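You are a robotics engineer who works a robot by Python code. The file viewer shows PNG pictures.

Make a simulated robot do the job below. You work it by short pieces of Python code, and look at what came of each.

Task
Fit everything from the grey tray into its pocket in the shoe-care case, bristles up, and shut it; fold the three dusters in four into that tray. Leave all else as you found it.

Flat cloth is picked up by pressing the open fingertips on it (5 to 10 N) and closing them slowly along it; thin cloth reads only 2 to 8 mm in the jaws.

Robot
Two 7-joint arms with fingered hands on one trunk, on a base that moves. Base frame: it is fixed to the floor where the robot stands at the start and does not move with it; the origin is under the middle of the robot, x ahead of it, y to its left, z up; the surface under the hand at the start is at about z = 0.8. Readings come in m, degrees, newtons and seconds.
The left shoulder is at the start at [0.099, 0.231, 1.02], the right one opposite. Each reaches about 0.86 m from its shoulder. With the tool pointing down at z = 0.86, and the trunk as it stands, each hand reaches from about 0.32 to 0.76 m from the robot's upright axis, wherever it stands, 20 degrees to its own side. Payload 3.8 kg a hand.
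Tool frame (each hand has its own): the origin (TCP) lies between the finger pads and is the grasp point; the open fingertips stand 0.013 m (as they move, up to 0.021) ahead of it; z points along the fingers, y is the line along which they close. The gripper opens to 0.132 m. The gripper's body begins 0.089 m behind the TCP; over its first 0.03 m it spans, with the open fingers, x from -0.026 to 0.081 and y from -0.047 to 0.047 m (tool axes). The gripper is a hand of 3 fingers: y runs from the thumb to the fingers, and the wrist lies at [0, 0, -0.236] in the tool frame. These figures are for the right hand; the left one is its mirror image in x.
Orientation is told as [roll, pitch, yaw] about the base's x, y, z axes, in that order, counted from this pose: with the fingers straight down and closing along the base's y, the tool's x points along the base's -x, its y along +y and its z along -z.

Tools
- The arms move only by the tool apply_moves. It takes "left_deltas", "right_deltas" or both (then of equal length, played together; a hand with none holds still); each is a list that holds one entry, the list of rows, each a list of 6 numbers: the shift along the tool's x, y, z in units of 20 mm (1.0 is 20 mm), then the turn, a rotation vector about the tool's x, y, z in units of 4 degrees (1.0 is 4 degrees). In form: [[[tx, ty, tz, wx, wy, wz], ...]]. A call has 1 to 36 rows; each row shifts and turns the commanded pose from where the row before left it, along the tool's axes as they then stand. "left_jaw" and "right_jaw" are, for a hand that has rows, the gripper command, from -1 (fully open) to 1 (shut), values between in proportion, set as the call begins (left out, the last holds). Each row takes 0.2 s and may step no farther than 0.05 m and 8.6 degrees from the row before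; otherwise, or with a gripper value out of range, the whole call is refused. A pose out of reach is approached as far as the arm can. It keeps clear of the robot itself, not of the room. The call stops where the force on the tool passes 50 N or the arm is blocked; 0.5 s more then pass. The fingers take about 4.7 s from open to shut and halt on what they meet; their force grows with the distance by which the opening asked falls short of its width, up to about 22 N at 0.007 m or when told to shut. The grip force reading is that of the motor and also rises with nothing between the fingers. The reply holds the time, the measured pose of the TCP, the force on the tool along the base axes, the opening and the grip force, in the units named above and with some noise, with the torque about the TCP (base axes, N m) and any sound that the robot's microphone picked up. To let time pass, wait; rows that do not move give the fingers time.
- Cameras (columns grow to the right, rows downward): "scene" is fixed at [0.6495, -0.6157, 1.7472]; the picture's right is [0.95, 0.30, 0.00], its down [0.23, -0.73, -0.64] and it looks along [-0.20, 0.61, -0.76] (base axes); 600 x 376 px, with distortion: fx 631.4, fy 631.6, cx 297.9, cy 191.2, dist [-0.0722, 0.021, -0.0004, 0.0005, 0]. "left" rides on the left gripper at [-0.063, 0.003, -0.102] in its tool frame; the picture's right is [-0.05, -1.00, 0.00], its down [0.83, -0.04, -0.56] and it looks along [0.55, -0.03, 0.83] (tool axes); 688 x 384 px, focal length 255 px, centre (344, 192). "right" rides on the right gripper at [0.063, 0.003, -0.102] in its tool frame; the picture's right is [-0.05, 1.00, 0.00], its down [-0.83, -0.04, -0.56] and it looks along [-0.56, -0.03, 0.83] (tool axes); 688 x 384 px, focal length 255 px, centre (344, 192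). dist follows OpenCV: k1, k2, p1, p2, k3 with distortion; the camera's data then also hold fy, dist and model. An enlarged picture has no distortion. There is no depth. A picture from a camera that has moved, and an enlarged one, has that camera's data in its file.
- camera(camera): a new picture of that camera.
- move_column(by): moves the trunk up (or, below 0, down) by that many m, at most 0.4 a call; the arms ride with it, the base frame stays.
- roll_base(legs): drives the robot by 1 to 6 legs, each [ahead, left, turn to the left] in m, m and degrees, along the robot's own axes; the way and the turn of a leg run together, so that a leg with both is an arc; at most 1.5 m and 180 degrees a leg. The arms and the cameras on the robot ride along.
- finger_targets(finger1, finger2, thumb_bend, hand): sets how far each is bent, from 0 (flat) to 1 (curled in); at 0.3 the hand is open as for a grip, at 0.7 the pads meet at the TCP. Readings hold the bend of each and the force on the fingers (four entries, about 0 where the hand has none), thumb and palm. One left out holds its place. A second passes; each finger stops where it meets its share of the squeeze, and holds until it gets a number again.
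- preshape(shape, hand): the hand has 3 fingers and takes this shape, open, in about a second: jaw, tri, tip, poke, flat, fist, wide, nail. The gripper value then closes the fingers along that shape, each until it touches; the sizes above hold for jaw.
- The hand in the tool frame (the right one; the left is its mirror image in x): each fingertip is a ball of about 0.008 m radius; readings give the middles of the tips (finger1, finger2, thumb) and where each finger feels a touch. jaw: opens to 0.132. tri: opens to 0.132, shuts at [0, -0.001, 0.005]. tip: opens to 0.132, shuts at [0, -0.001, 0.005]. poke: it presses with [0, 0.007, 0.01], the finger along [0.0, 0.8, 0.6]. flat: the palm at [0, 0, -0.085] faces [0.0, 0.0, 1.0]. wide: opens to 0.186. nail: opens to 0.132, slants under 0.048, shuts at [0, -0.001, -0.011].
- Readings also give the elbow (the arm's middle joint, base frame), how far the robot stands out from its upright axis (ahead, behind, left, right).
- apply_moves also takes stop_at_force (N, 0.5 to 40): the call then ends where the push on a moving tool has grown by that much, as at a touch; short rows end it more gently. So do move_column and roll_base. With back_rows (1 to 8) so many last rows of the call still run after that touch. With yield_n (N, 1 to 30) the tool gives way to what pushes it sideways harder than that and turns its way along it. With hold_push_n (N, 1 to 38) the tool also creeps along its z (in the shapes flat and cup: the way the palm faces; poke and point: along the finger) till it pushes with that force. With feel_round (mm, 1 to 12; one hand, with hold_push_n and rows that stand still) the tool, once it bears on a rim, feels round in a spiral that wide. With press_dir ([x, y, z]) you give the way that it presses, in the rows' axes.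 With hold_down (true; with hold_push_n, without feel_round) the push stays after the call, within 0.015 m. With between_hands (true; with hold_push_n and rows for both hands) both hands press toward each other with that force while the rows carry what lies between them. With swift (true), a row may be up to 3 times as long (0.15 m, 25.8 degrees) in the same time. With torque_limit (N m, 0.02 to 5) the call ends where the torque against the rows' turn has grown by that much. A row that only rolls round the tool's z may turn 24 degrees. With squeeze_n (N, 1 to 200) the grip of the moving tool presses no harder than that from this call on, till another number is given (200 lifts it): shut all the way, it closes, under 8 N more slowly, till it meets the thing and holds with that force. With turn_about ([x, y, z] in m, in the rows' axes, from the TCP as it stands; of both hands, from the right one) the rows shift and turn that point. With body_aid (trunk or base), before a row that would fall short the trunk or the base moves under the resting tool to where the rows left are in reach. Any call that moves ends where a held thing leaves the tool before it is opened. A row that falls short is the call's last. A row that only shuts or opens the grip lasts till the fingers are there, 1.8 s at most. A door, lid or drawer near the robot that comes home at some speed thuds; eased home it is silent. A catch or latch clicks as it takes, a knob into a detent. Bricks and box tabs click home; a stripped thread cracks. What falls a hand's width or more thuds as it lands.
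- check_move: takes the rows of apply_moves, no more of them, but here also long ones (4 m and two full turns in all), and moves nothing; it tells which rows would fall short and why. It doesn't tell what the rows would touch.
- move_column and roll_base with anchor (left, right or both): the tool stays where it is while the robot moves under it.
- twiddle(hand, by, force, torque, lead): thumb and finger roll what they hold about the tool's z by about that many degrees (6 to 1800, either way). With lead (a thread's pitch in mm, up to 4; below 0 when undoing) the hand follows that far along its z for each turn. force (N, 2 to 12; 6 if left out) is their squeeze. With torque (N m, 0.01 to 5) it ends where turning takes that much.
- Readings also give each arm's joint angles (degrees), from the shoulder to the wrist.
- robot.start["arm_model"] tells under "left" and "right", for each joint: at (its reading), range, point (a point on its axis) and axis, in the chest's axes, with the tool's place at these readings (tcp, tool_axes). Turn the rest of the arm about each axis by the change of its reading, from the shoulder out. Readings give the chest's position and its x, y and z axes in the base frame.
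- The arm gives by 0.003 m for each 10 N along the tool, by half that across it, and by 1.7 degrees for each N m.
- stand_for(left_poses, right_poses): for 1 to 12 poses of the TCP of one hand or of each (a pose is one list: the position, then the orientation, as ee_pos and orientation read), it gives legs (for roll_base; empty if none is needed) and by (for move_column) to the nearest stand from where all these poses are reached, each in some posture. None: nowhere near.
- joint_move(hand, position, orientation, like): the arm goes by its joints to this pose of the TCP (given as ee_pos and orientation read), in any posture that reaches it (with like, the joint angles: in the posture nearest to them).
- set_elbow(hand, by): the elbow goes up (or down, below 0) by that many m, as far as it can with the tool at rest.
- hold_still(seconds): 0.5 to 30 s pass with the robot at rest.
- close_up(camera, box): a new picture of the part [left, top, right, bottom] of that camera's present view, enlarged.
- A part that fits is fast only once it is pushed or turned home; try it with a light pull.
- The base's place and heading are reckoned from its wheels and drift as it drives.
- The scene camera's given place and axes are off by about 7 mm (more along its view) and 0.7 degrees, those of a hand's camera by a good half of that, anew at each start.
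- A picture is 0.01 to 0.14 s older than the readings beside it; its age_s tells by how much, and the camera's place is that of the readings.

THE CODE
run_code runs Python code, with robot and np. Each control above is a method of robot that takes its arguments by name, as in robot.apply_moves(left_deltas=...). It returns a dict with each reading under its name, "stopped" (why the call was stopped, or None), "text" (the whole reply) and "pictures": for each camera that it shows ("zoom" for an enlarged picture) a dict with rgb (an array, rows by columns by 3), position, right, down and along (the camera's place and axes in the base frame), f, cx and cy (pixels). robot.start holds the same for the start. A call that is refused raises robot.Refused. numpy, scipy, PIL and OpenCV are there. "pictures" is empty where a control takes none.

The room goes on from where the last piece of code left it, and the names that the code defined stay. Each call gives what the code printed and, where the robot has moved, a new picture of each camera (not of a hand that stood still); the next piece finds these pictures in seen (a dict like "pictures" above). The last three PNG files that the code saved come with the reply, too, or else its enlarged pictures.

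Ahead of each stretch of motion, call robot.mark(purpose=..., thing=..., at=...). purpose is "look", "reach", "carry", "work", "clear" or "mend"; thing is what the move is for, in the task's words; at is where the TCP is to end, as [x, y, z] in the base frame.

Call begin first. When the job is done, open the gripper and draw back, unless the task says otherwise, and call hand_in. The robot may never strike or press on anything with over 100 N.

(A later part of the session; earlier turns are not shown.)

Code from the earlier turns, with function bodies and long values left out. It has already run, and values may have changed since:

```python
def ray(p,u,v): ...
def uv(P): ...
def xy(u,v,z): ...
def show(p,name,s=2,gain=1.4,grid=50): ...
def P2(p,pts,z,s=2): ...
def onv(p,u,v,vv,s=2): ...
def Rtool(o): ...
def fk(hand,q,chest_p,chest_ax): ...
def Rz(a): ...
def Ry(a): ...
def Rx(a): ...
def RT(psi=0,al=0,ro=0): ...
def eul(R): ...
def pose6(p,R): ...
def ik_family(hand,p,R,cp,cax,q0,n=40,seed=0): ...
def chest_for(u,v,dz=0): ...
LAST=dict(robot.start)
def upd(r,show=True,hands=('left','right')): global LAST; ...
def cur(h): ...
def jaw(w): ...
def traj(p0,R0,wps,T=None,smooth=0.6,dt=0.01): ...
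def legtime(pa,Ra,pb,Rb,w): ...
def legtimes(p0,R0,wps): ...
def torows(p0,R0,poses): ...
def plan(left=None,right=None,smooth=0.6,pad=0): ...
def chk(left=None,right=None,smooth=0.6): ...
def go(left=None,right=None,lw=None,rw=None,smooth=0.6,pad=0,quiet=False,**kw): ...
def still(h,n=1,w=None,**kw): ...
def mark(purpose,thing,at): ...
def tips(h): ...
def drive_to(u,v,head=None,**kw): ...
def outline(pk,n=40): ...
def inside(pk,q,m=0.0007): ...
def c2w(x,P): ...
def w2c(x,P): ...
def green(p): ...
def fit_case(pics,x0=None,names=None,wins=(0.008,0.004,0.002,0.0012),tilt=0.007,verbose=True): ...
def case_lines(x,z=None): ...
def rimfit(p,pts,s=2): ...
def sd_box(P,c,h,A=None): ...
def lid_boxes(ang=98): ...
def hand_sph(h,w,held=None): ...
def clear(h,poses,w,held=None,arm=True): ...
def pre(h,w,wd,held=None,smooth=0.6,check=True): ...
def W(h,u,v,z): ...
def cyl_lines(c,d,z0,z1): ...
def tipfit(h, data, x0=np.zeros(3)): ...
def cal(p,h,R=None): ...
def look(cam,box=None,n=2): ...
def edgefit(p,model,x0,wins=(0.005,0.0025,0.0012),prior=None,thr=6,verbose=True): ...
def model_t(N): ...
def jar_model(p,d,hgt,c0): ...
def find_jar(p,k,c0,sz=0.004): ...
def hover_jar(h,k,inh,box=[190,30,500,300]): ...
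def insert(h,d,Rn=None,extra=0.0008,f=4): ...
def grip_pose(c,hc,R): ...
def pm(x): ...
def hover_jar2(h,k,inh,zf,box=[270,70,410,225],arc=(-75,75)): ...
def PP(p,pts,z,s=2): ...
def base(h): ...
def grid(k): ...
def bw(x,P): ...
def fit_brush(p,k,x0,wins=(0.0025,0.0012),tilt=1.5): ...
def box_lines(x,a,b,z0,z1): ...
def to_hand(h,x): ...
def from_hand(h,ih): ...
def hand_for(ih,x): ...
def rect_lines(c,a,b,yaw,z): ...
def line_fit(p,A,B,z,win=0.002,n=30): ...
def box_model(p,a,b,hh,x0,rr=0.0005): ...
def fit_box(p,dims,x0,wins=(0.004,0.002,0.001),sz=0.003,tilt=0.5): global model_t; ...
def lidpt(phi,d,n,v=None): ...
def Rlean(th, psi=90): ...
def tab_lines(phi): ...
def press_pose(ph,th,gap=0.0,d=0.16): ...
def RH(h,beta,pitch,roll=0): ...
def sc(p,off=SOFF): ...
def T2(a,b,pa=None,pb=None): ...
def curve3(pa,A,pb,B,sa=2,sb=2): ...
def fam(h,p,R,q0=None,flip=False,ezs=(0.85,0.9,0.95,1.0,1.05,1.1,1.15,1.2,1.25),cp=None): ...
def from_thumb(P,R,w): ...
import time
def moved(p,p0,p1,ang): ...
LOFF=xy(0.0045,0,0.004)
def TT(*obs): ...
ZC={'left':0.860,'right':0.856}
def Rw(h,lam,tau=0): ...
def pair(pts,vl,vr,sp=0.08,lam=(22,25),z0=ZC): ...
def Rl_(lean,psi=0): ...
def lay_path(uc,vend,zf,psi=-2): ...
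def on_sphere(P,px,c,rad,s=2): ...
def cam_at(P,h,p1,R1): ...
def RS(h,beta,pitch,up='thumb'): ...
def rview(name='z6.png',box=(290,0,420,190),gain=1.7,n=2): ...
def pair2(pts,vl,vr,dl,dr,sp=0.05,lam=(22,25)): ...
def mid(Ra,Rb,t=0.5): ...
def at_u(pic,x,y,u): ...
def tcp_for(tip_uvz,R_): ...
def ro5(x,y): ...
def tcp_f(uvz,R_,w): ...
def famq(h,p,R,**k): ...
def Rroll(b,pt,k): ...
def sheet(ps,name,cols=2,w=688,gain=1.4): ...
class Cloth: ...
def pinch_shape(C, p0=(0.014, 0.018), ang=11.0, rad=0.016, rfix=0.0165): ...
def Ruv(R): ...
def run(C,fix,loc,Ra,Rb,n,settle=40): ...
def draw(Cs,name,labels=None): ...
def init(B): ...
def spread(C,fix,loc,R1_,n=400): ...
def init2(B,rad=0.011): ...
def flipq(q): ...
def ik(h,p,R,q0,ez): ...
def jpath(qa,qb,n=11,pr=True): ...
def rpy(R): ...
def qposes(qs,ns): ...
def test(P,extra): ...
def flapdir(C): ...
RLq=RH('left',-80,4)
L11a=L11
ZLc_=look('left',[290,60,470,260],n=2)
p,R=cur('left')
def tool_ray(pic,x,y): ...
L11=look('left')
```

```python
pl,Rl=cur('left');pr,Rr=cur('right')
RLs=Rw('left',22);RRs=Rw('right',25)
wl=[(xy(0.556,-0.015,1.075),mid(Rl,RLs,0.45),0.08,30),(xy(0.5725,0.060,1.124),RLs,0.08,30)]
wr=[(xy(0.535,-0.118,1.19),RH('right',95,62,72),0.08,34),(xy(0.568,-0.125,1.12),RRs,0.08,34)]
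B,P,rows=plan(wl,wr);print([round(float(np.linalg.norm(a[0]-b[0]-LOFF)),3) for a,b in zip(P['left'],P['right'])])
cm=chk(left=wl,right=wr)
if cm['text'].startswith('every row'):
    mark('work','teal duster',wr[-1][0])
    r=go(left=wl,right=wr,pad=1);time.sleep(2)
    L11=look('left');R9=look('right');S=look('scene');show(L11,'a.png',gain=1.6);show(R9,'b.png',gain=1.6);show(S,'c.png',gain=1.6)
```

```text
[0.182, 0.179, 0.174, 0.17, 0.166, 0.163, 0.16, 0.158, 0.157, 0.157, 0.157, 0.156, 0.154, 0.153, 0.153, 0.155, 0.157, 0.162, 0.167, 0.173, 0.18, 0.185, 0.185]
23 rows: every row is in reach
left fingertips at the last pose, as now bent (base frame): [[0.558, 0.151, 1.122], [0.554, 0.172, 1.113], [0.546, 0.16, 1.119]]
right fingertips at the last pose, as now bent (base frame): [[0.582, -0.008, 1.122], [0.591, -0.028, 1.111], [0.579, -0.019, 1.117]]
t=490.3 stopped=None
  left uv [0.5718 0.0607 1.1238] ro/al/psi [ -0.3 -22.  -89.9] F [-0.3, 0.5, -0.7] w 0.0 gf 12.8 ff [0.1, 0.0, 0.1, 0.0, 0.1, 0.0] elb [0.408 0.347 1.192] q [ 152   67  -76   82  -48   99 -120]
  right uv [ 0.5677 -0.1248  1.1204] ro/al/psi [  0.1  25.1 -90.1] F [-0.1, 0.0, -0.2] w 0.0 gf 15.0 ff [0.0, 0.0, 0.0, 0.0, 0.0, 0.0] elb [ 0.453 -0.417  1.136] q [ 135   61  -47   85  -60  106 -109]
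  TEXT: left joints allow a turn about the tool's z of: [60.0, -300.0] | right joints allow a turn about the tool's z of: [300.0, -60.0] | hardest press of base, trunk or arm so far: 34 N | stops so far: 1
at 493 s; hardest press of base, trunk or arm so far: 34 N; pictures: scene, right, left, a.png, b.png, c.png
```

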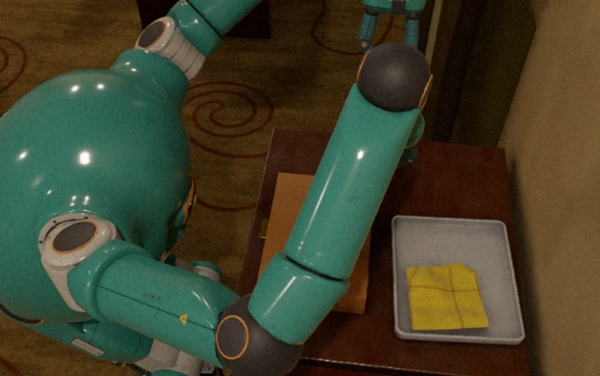

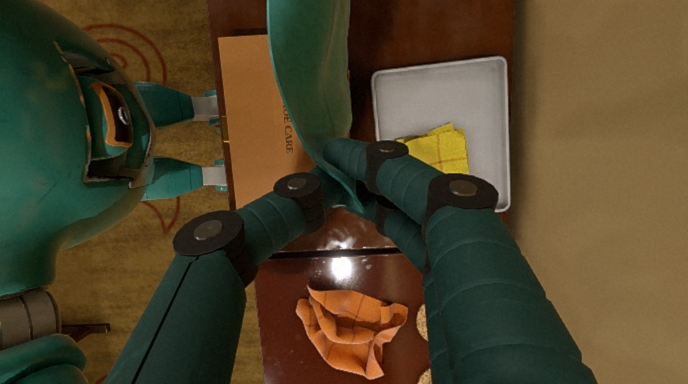

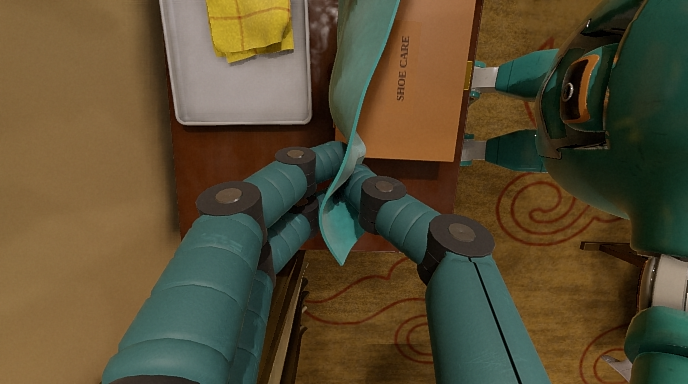

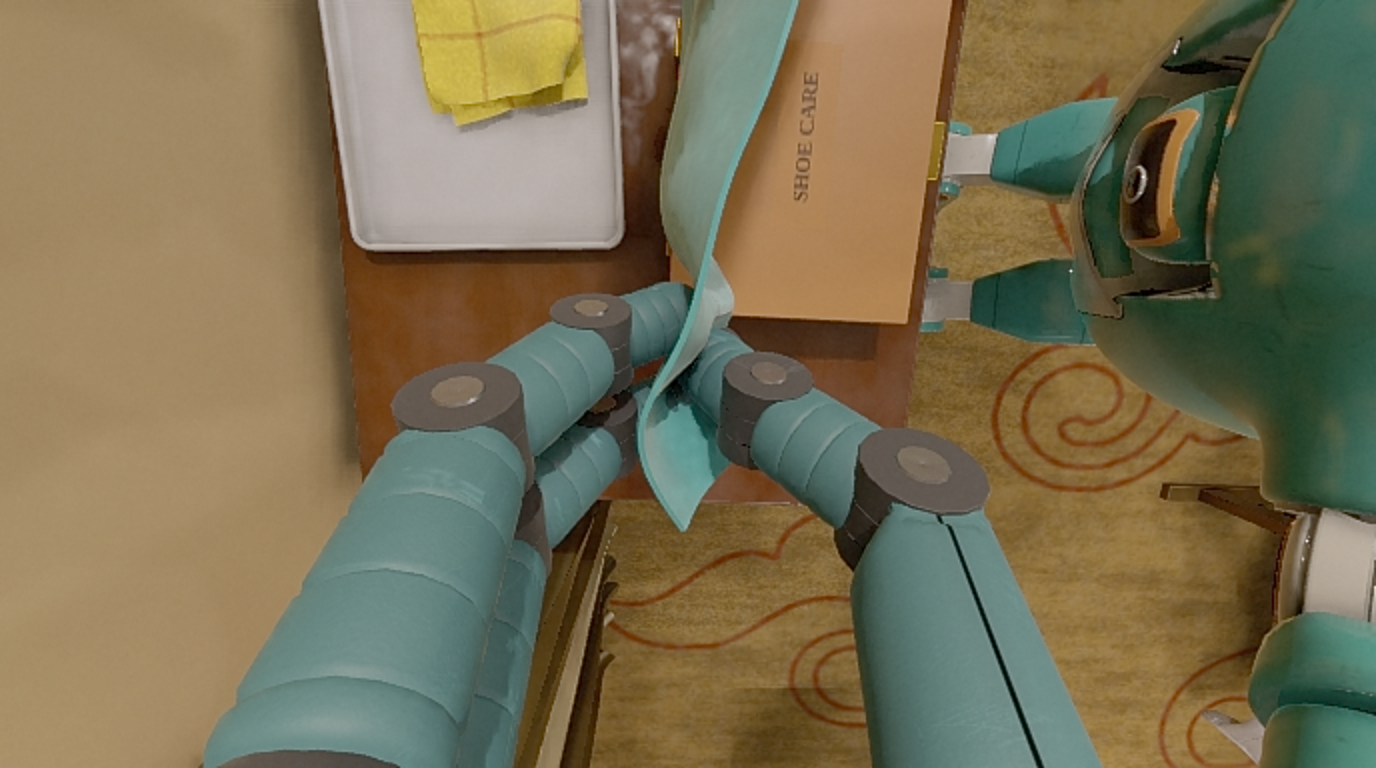

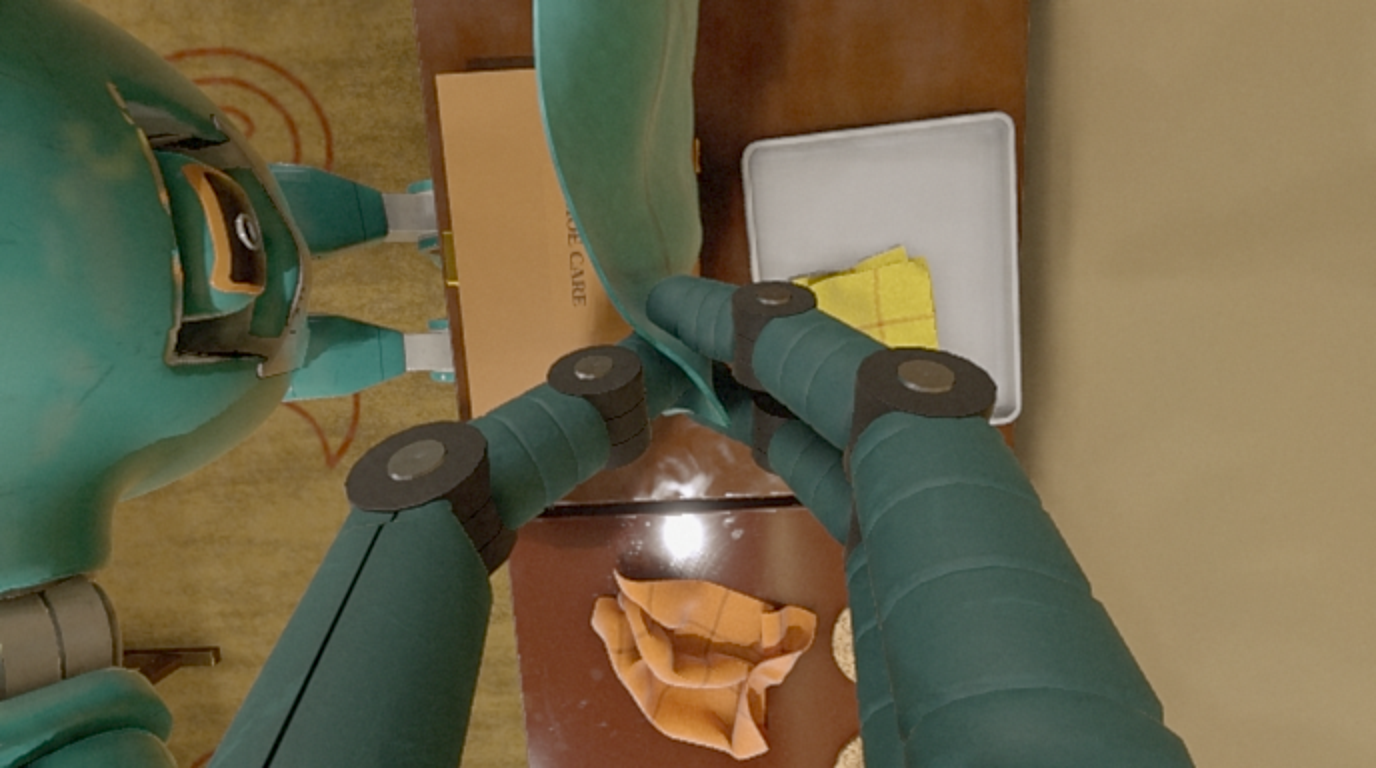

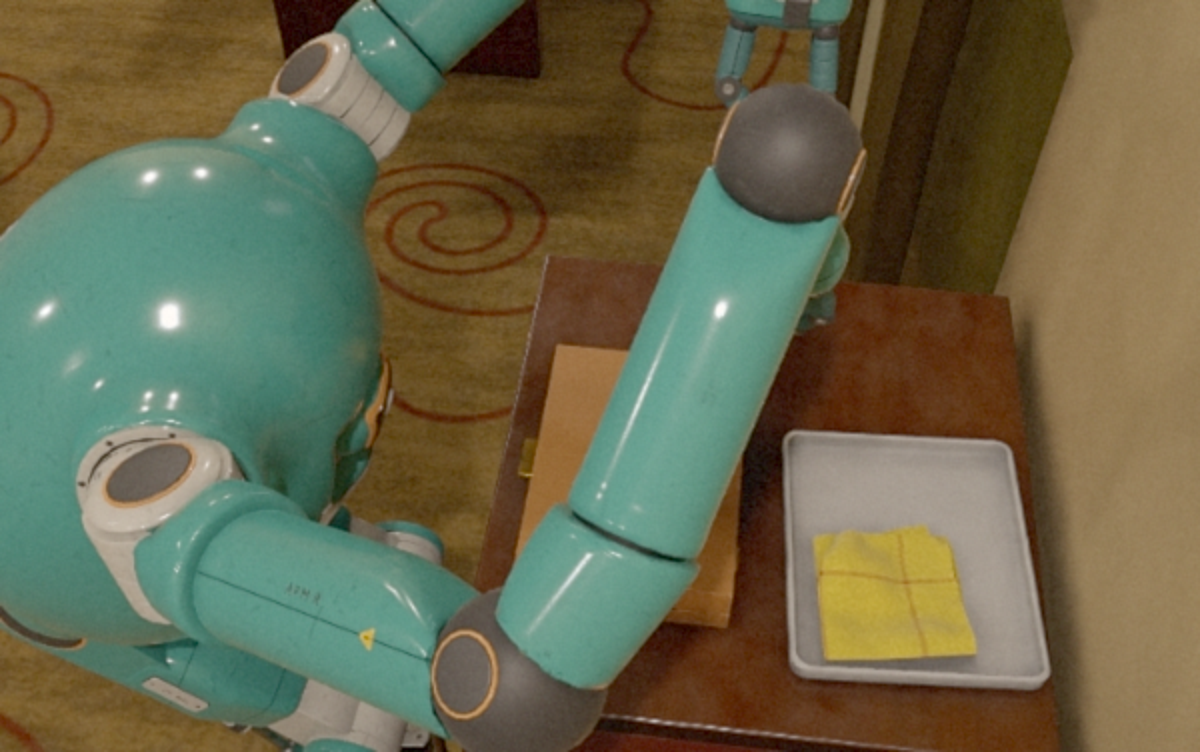

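```python
r=go(left=[(xy(0.5725,0.068,1.120),RLs,0.02)],right=[(xy(0.568,-0.134,1.116),RRs,0.02)],pad=1);time.sleep(1.5)
L11=look('left');R9=look('right');show(L11,'a.png',gain=1.6);show(R9,'b.png',gain=1.6)
```

```text
t=497.7 stopped=None
  left uv [0.5728 0.0671 1.1198] ro/al/psi [  0.2 -22.  -90.1] F [0.0, -3.0, -0.6] w 0.0 gf 12.6 ff [0.0, 0.0, 0.1, 0.1, 0.0, 0.1] elb [0.405 0.354 1.189] q [ 152   68  -76   83  -49   99 -121]
  right uv [ 0.5689 -0.1333  1.116 ] ro/al/psi [  0.   25.2 -90.3] F [-0.4, 3.2, 0.2] w 0.0 gf 15.1 ff [0.1, 0.0, 0.0, 0.0, 0.1, 0.0] elb [ 0.451 -0.424  1.132] q [ 134   62  -47   86  -60  106 -109]
  TEXT: left joints allow a turn about the tool's z of: [60.0, -300.0] | right joints allow a turn about the tool's z of: [300.0, -60.0] | hardest press of base, trunk or arm so far: 34 N | stops so far: 1
at 500 s; hardest press of base, trunk or arm so far: 34 N; pictures: scene, right, left, a.png, b.png
```

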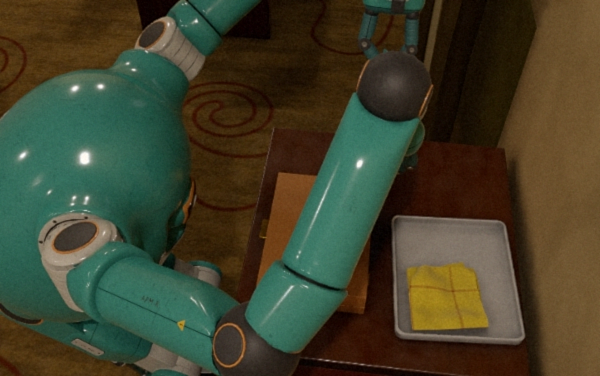

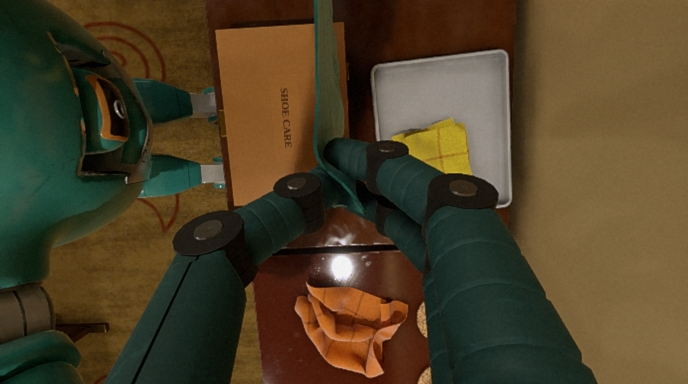

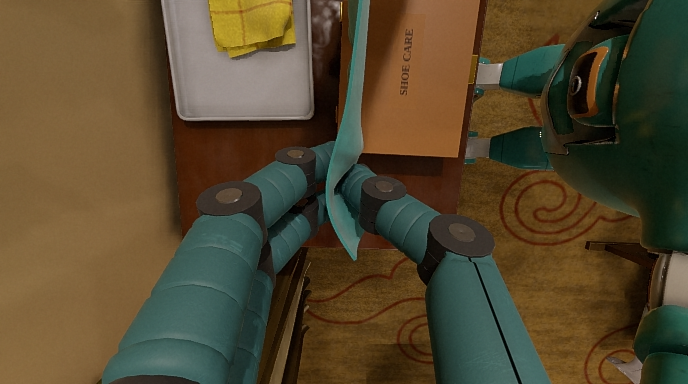

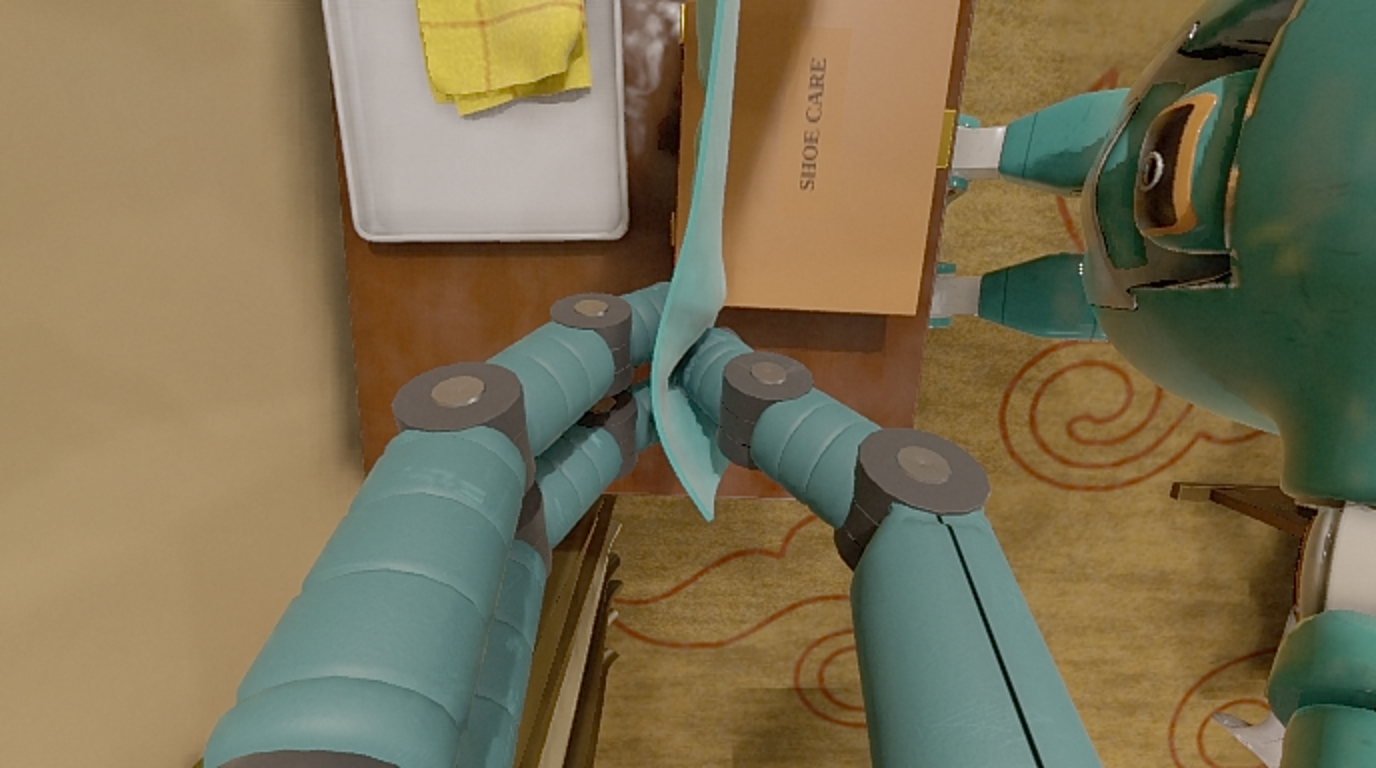

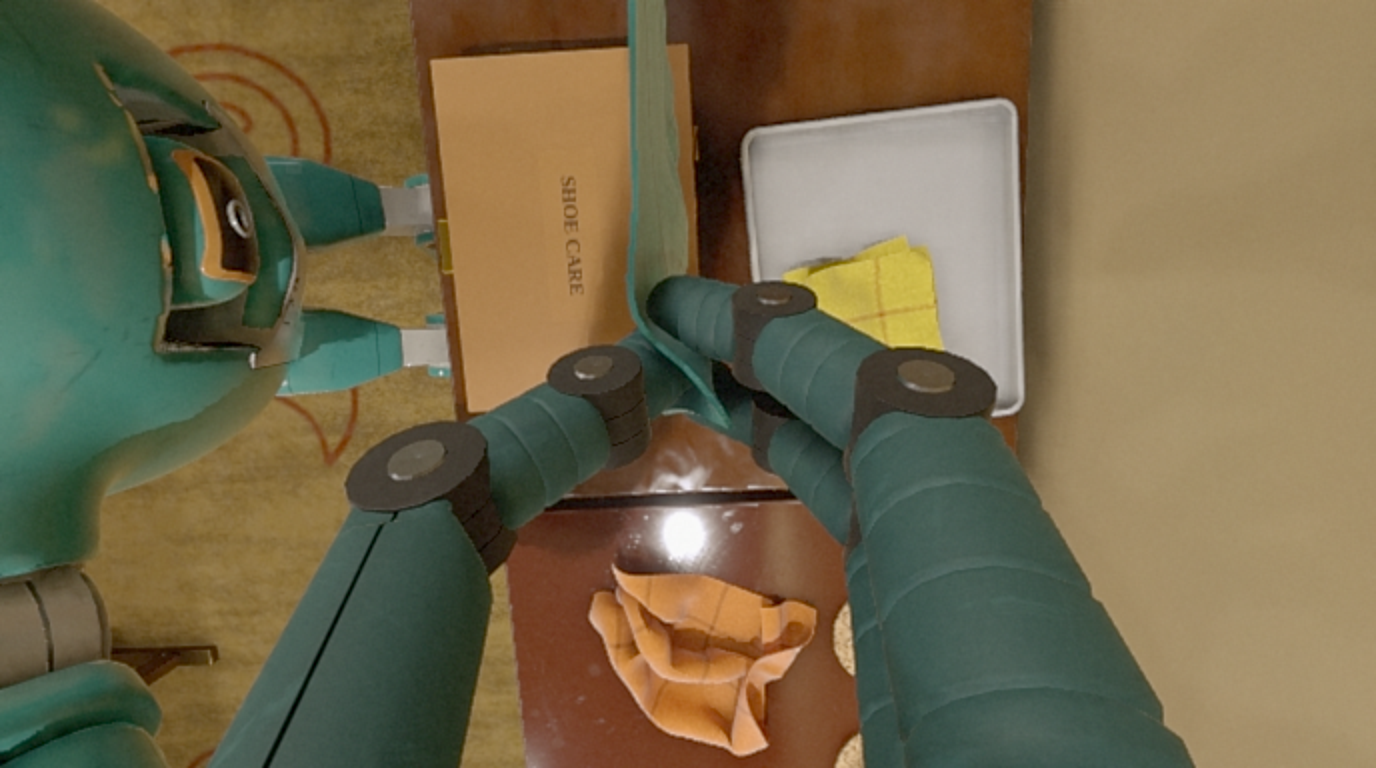

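```python
pts=[(0.567,0.235,0,0.04),(0.553,0.217,0,0.05),(0.528,0.196),(0.498,0.167),(0.458,0.127),(0.428,0.099)]
wl,wr=pair(pts,0.066,-0.131,sp=0.07,z0={'left':ZC['left']-0.008,'right':ZC['right']+0.003})
cm=chk(left=wl,right=wr)
if cm['text'].startswith('every row'):
    mark('work','teal duster',wr[-1][0])
    r=go(left=wl,right=wr)
    S=look('scene');L5=look('left');R5=look('right');show(L5,'a.png',gain=1.6);show(R5,'b.png',gain=1.6);ZS=look('scene',[230,110,430,330]);show(ZS,'c.png',s=1.5,gain=1.6)
```

```text
22 rows: every row is in reach
left fingertips at the last pose, as now bent (base frame): [[0.422, 0.13, 0.948], [0.415, 0.152, 0.94], [0.41, 0.14, 0.946]]
right fingertips at the last pose, as now bent (base frame): [[0.446, -0.039, 0.959], [0.455, -0.059, 0.948], [0.443, -0.051, 0.955]]
t=507.6 stopped=None
  left uv [0.4328 0.0658 0.9508] ro/al/psi [  0.2 -21.9 -90. ] F [-0.2, -1.0, -0.4] w 0.0 gf 12.7 ff [0.0, 0.0, 0.0, 0.0, 0.0, 0.1] elb [0.349 0.439 1.141] q [ 143   88  -78  135  -54   71 -102]
  right uv [ 0.4283 -0.1314  0.958 ] ro/al/psi [  0.   24.7 -90.2] F [-0.1, 1.0, -0.2] w 0.0 gf 14.9 ff [0.1, 0.0, 0.1, 0.0, 0.1, 0.1] elb [ 0.4   -0.513  1.078] q [116  80 -43 135 -59  81 -90]
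  TEXT: left joints allow a turn about the tool's z of: [70.0, -280.0] | right joints allow a turn about the tool's z of: [270.0, -90.0] | hardest press of base, trunk or arm so far: 34 N | stops so far: 1
at 510 s; hardest press of base, trunk or arm so far: 34 N; pictures: scene, right, left, a.png, b.png, c.png
```

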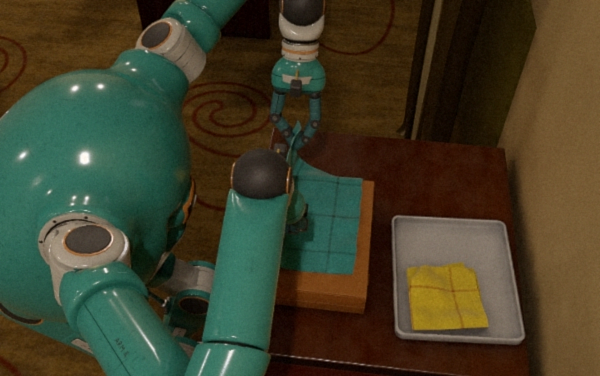

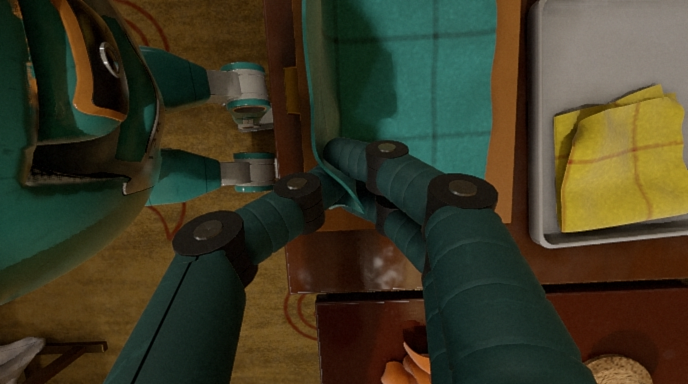

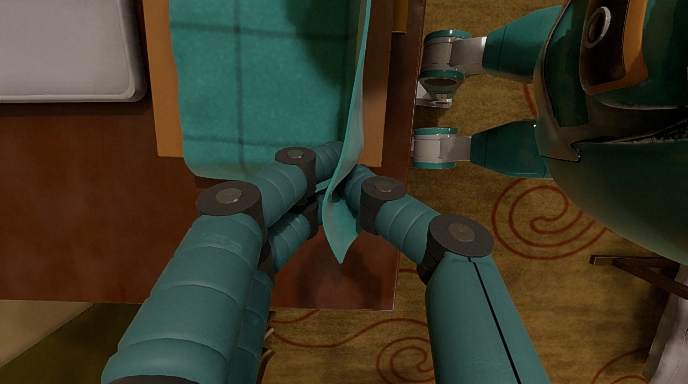

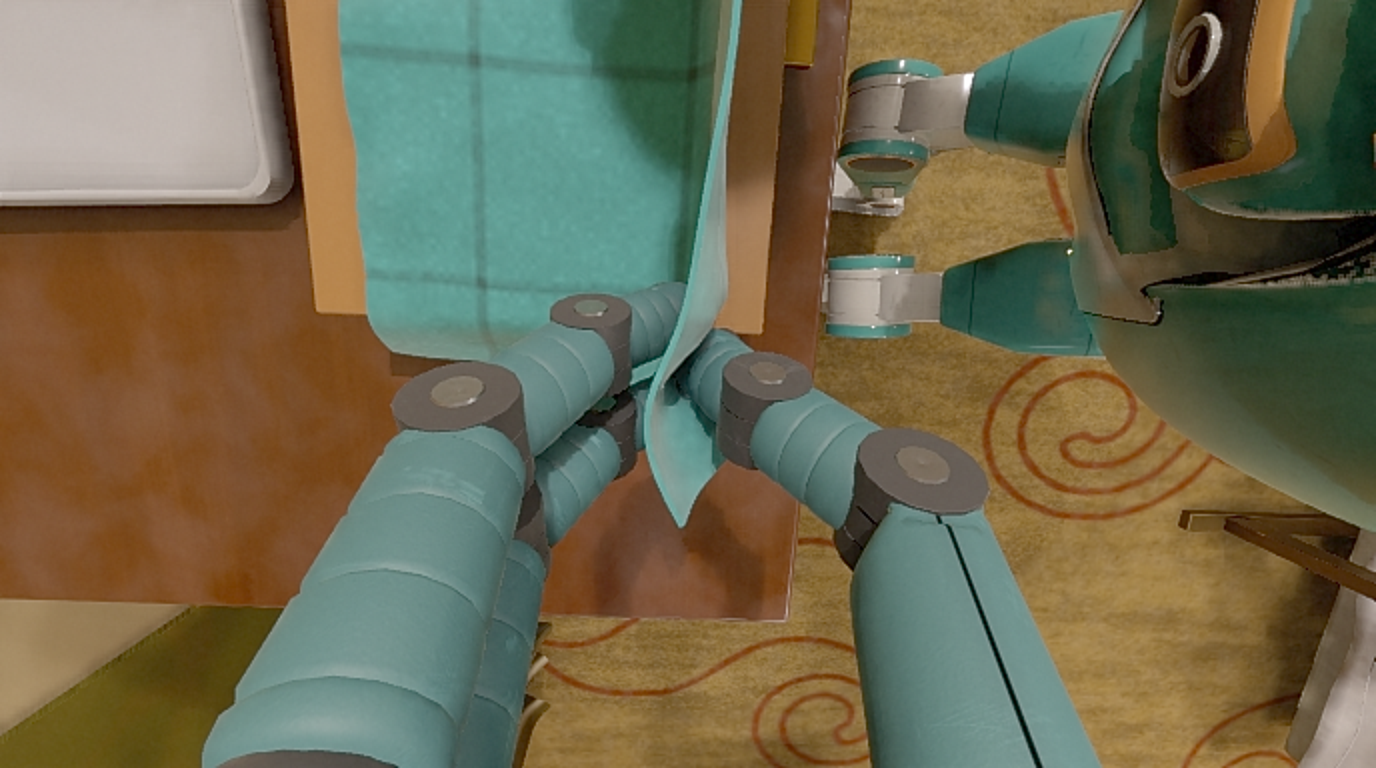

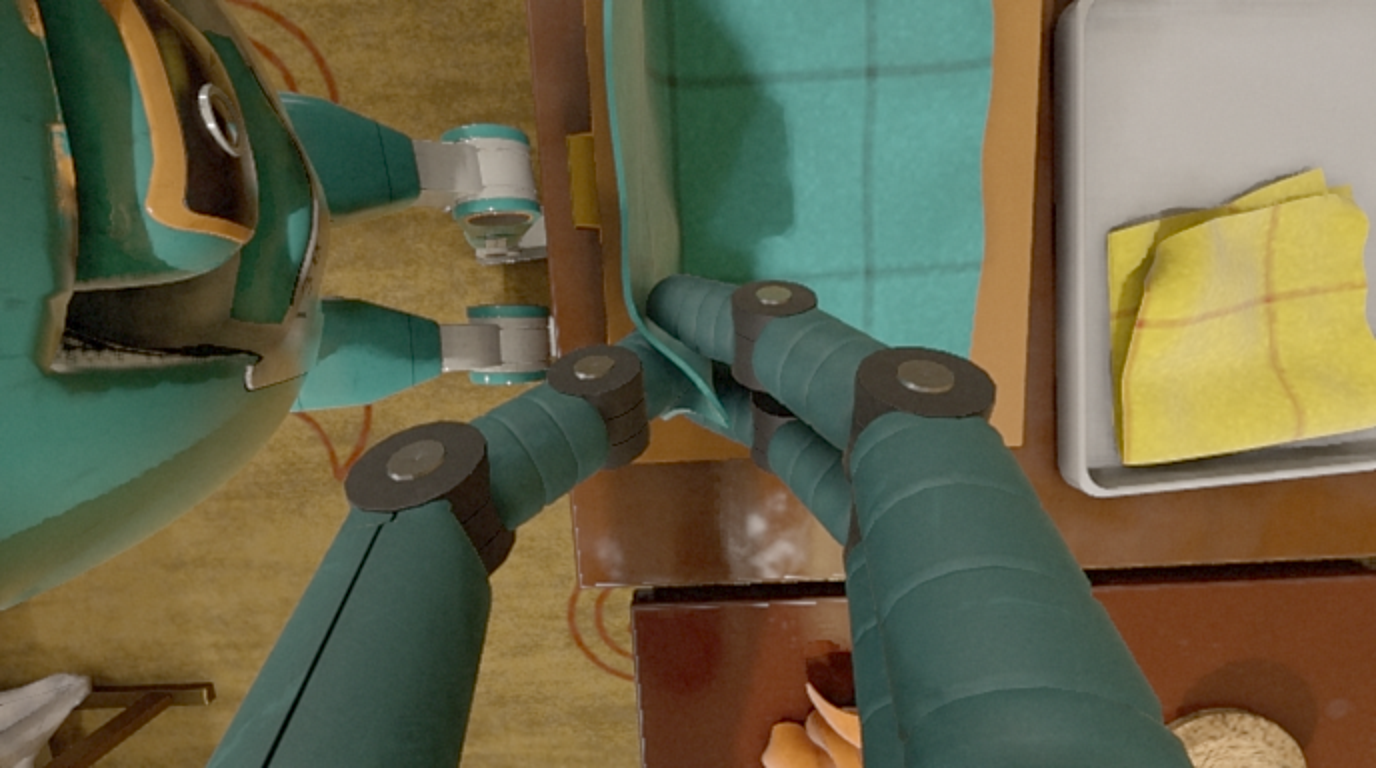

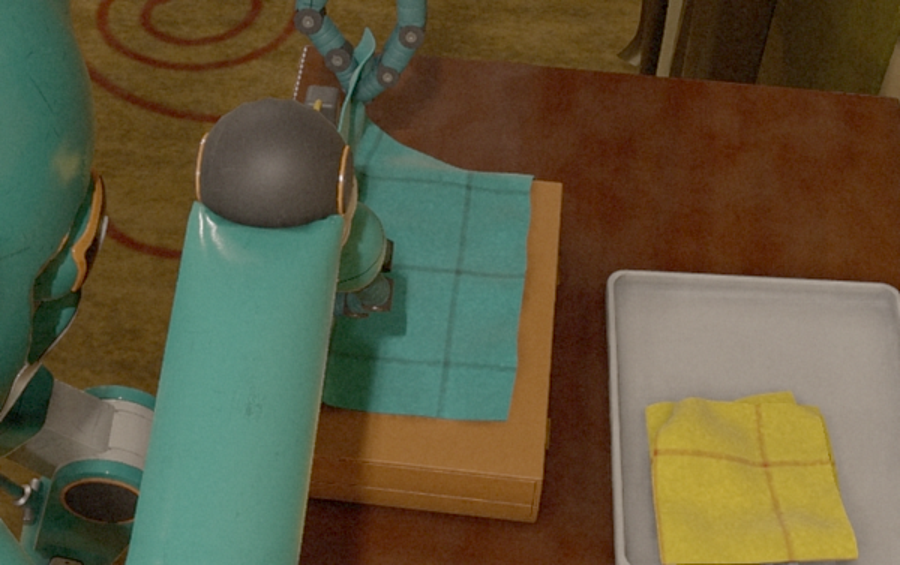

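```python
import inspect
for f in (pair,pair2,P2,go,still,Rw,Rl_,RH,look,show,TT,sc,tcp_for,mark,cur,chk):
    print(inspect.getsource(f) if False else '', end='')
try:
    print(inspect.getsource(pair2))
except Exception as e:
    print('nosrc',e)
print(P2(L5,[(341,48),(366,275),(476,62),(482,285)],0.862))
print(P2(R5,[(992,64),(982,264),(870,73),(869,271)],0.858))
print(cur('left')[0],cur('right')[0])
show(L5,'a.png',2); show(R5,'b.png',2)
```

```text
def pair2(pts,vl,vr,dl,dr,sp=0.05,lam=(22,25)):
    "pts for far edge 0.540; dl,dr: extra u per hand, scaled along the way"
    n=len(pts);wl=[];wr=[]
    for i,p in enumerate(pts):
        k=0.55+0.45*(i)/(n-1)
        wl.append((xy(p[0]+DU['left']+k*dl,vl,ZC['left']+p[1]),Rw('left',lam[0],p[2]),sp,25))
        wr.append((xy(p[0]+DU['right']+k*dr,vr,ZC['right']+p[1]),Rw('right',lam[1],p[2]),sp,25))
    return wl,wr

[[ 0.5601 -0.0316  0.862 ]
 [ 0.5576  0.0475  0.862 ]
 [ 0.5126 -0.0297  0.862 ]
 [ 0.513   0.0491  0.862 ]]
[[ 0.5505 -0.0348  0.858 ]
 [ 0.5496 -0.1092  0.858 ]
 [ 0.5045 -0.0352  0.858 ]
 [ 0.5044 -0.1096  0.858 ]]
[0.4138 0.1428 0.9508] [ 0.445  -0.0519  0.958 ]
at 510 s; hardest press of base, trunk or arm so far: 34 N; pictures: a.png, b.png
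```

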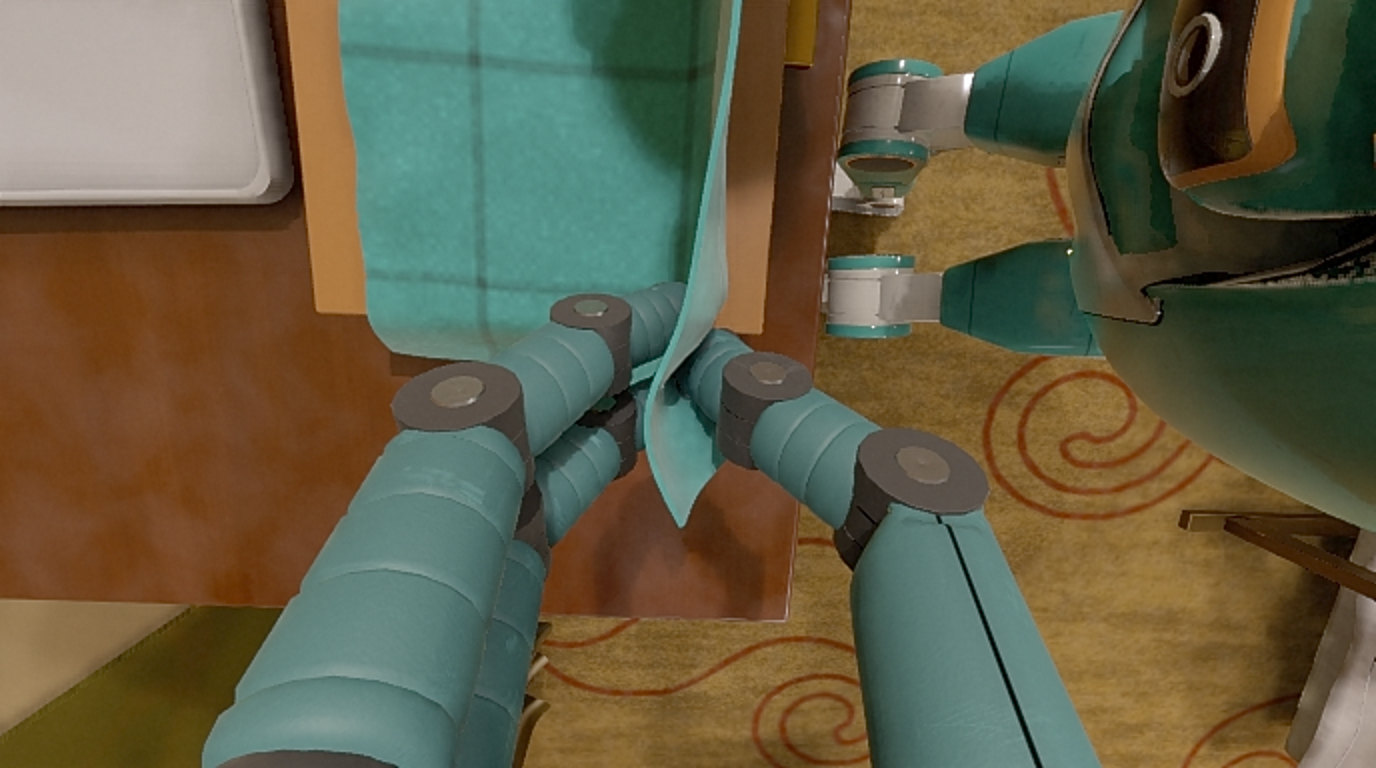

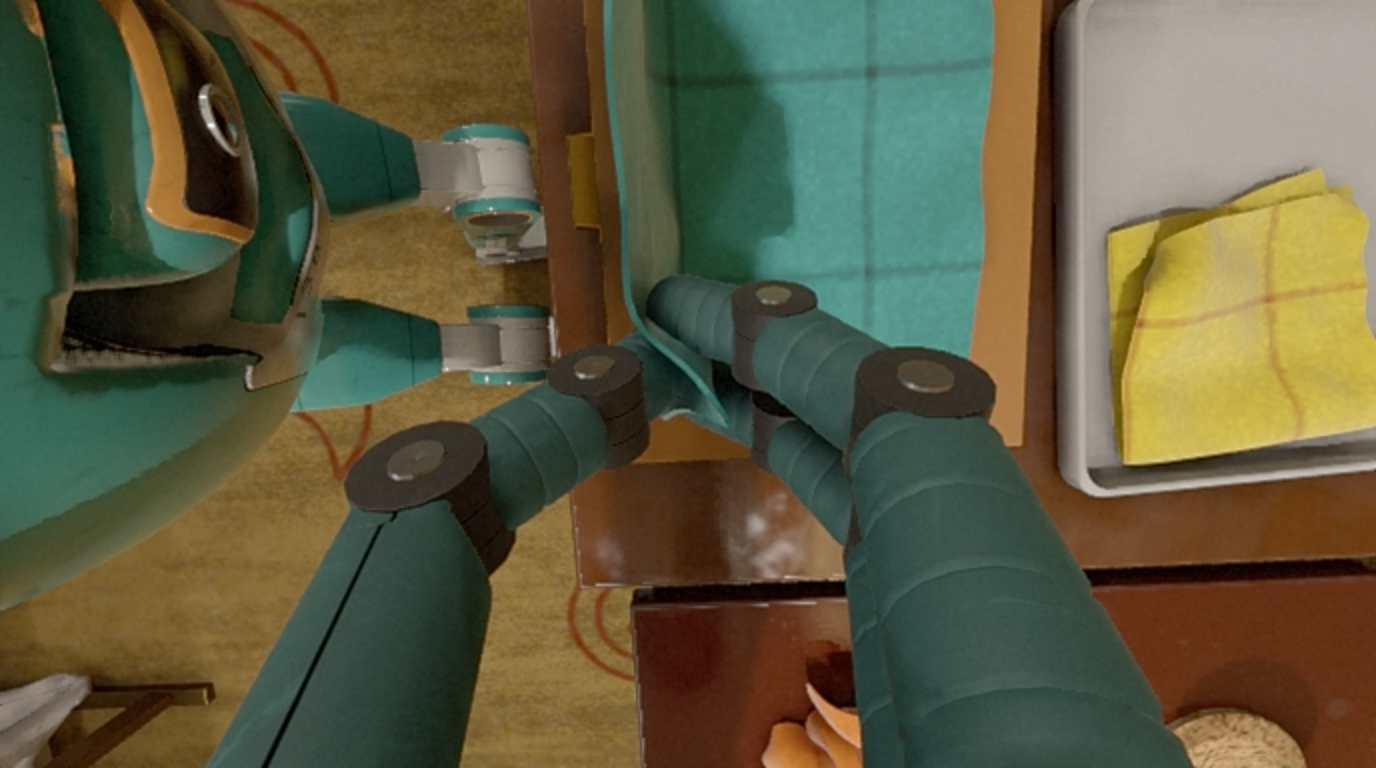

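```python
wl,wr=pair2([(0.445,0.094,8),(0.475,0.075,20),(0.498,0.052,30),(0.511,0.033,35)],0.066,-0.131,0.007,0.014)
cm=chk(wl,wr)
if cm['text'].startswith('every row'):
    mark('work','teal duster (first fold)',wl[-1][0])
    go(wl,wr)
    L6=look('left');R6=look('right');show(L6,'a.png',2);show(R6,'b.png',2)
    S6=sc(look('scene',[60,150,330,330]),off=(0.010,-0.003,0.005));show(S6,'c.png',2)
```

```text
16 rows: every row is in reach
left fingertips at the last pose, as now bent (base frame): [[0.507, 0.146, 0.888], [0.497, 0.167, 0.882], [0.496, 0.156, 0.891]]
right fingertips at the last pose, as now bent (base frame): [[0.541, -0.021, 0.888], [0.543, -0.042, 0.876], [0.537, -0.033, 0.888]]
t=516.2 stopped=None
  left uv [0.5227 0.0659 0.8925] ro/al/psi [-36.9 -18.3 -77. ] F [0.4, -1.0, -0.9] w 0.0 gf 12.7 ff [0.0, 0.0, 0.1, 0.1, 0.0, 0.0] elb [0.443 0.373 1.083] q [ 127   68  -86   94  -36   89 -123]
  right uv [ 0.5258 -0.131   0.8887] ro/al/psi [ -37.6   20.5 -104.8] F [-0.4, 0.5, 0.2] w 0.0 gf 14.8 ff [0.0, 0.1, 0.0, 0.0, 0.1, 0.1] elb [ 0.459 -0.455  1.004] q [ 107   63  -56   94  -48   96 -110]
  TEXT: left joints allow a turn about the tool's z of: [60.0, -320.0] | right joints allow a turn about the tool's z of: [320.0, -70.0] | hardest press of base, trunk or arm so far: 34 N | stops so far: 1
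at 518 s; hardest press of base, trunk or arm so far: 34 N; pictures: scene, right, left, a.png, b.png, c.png
```

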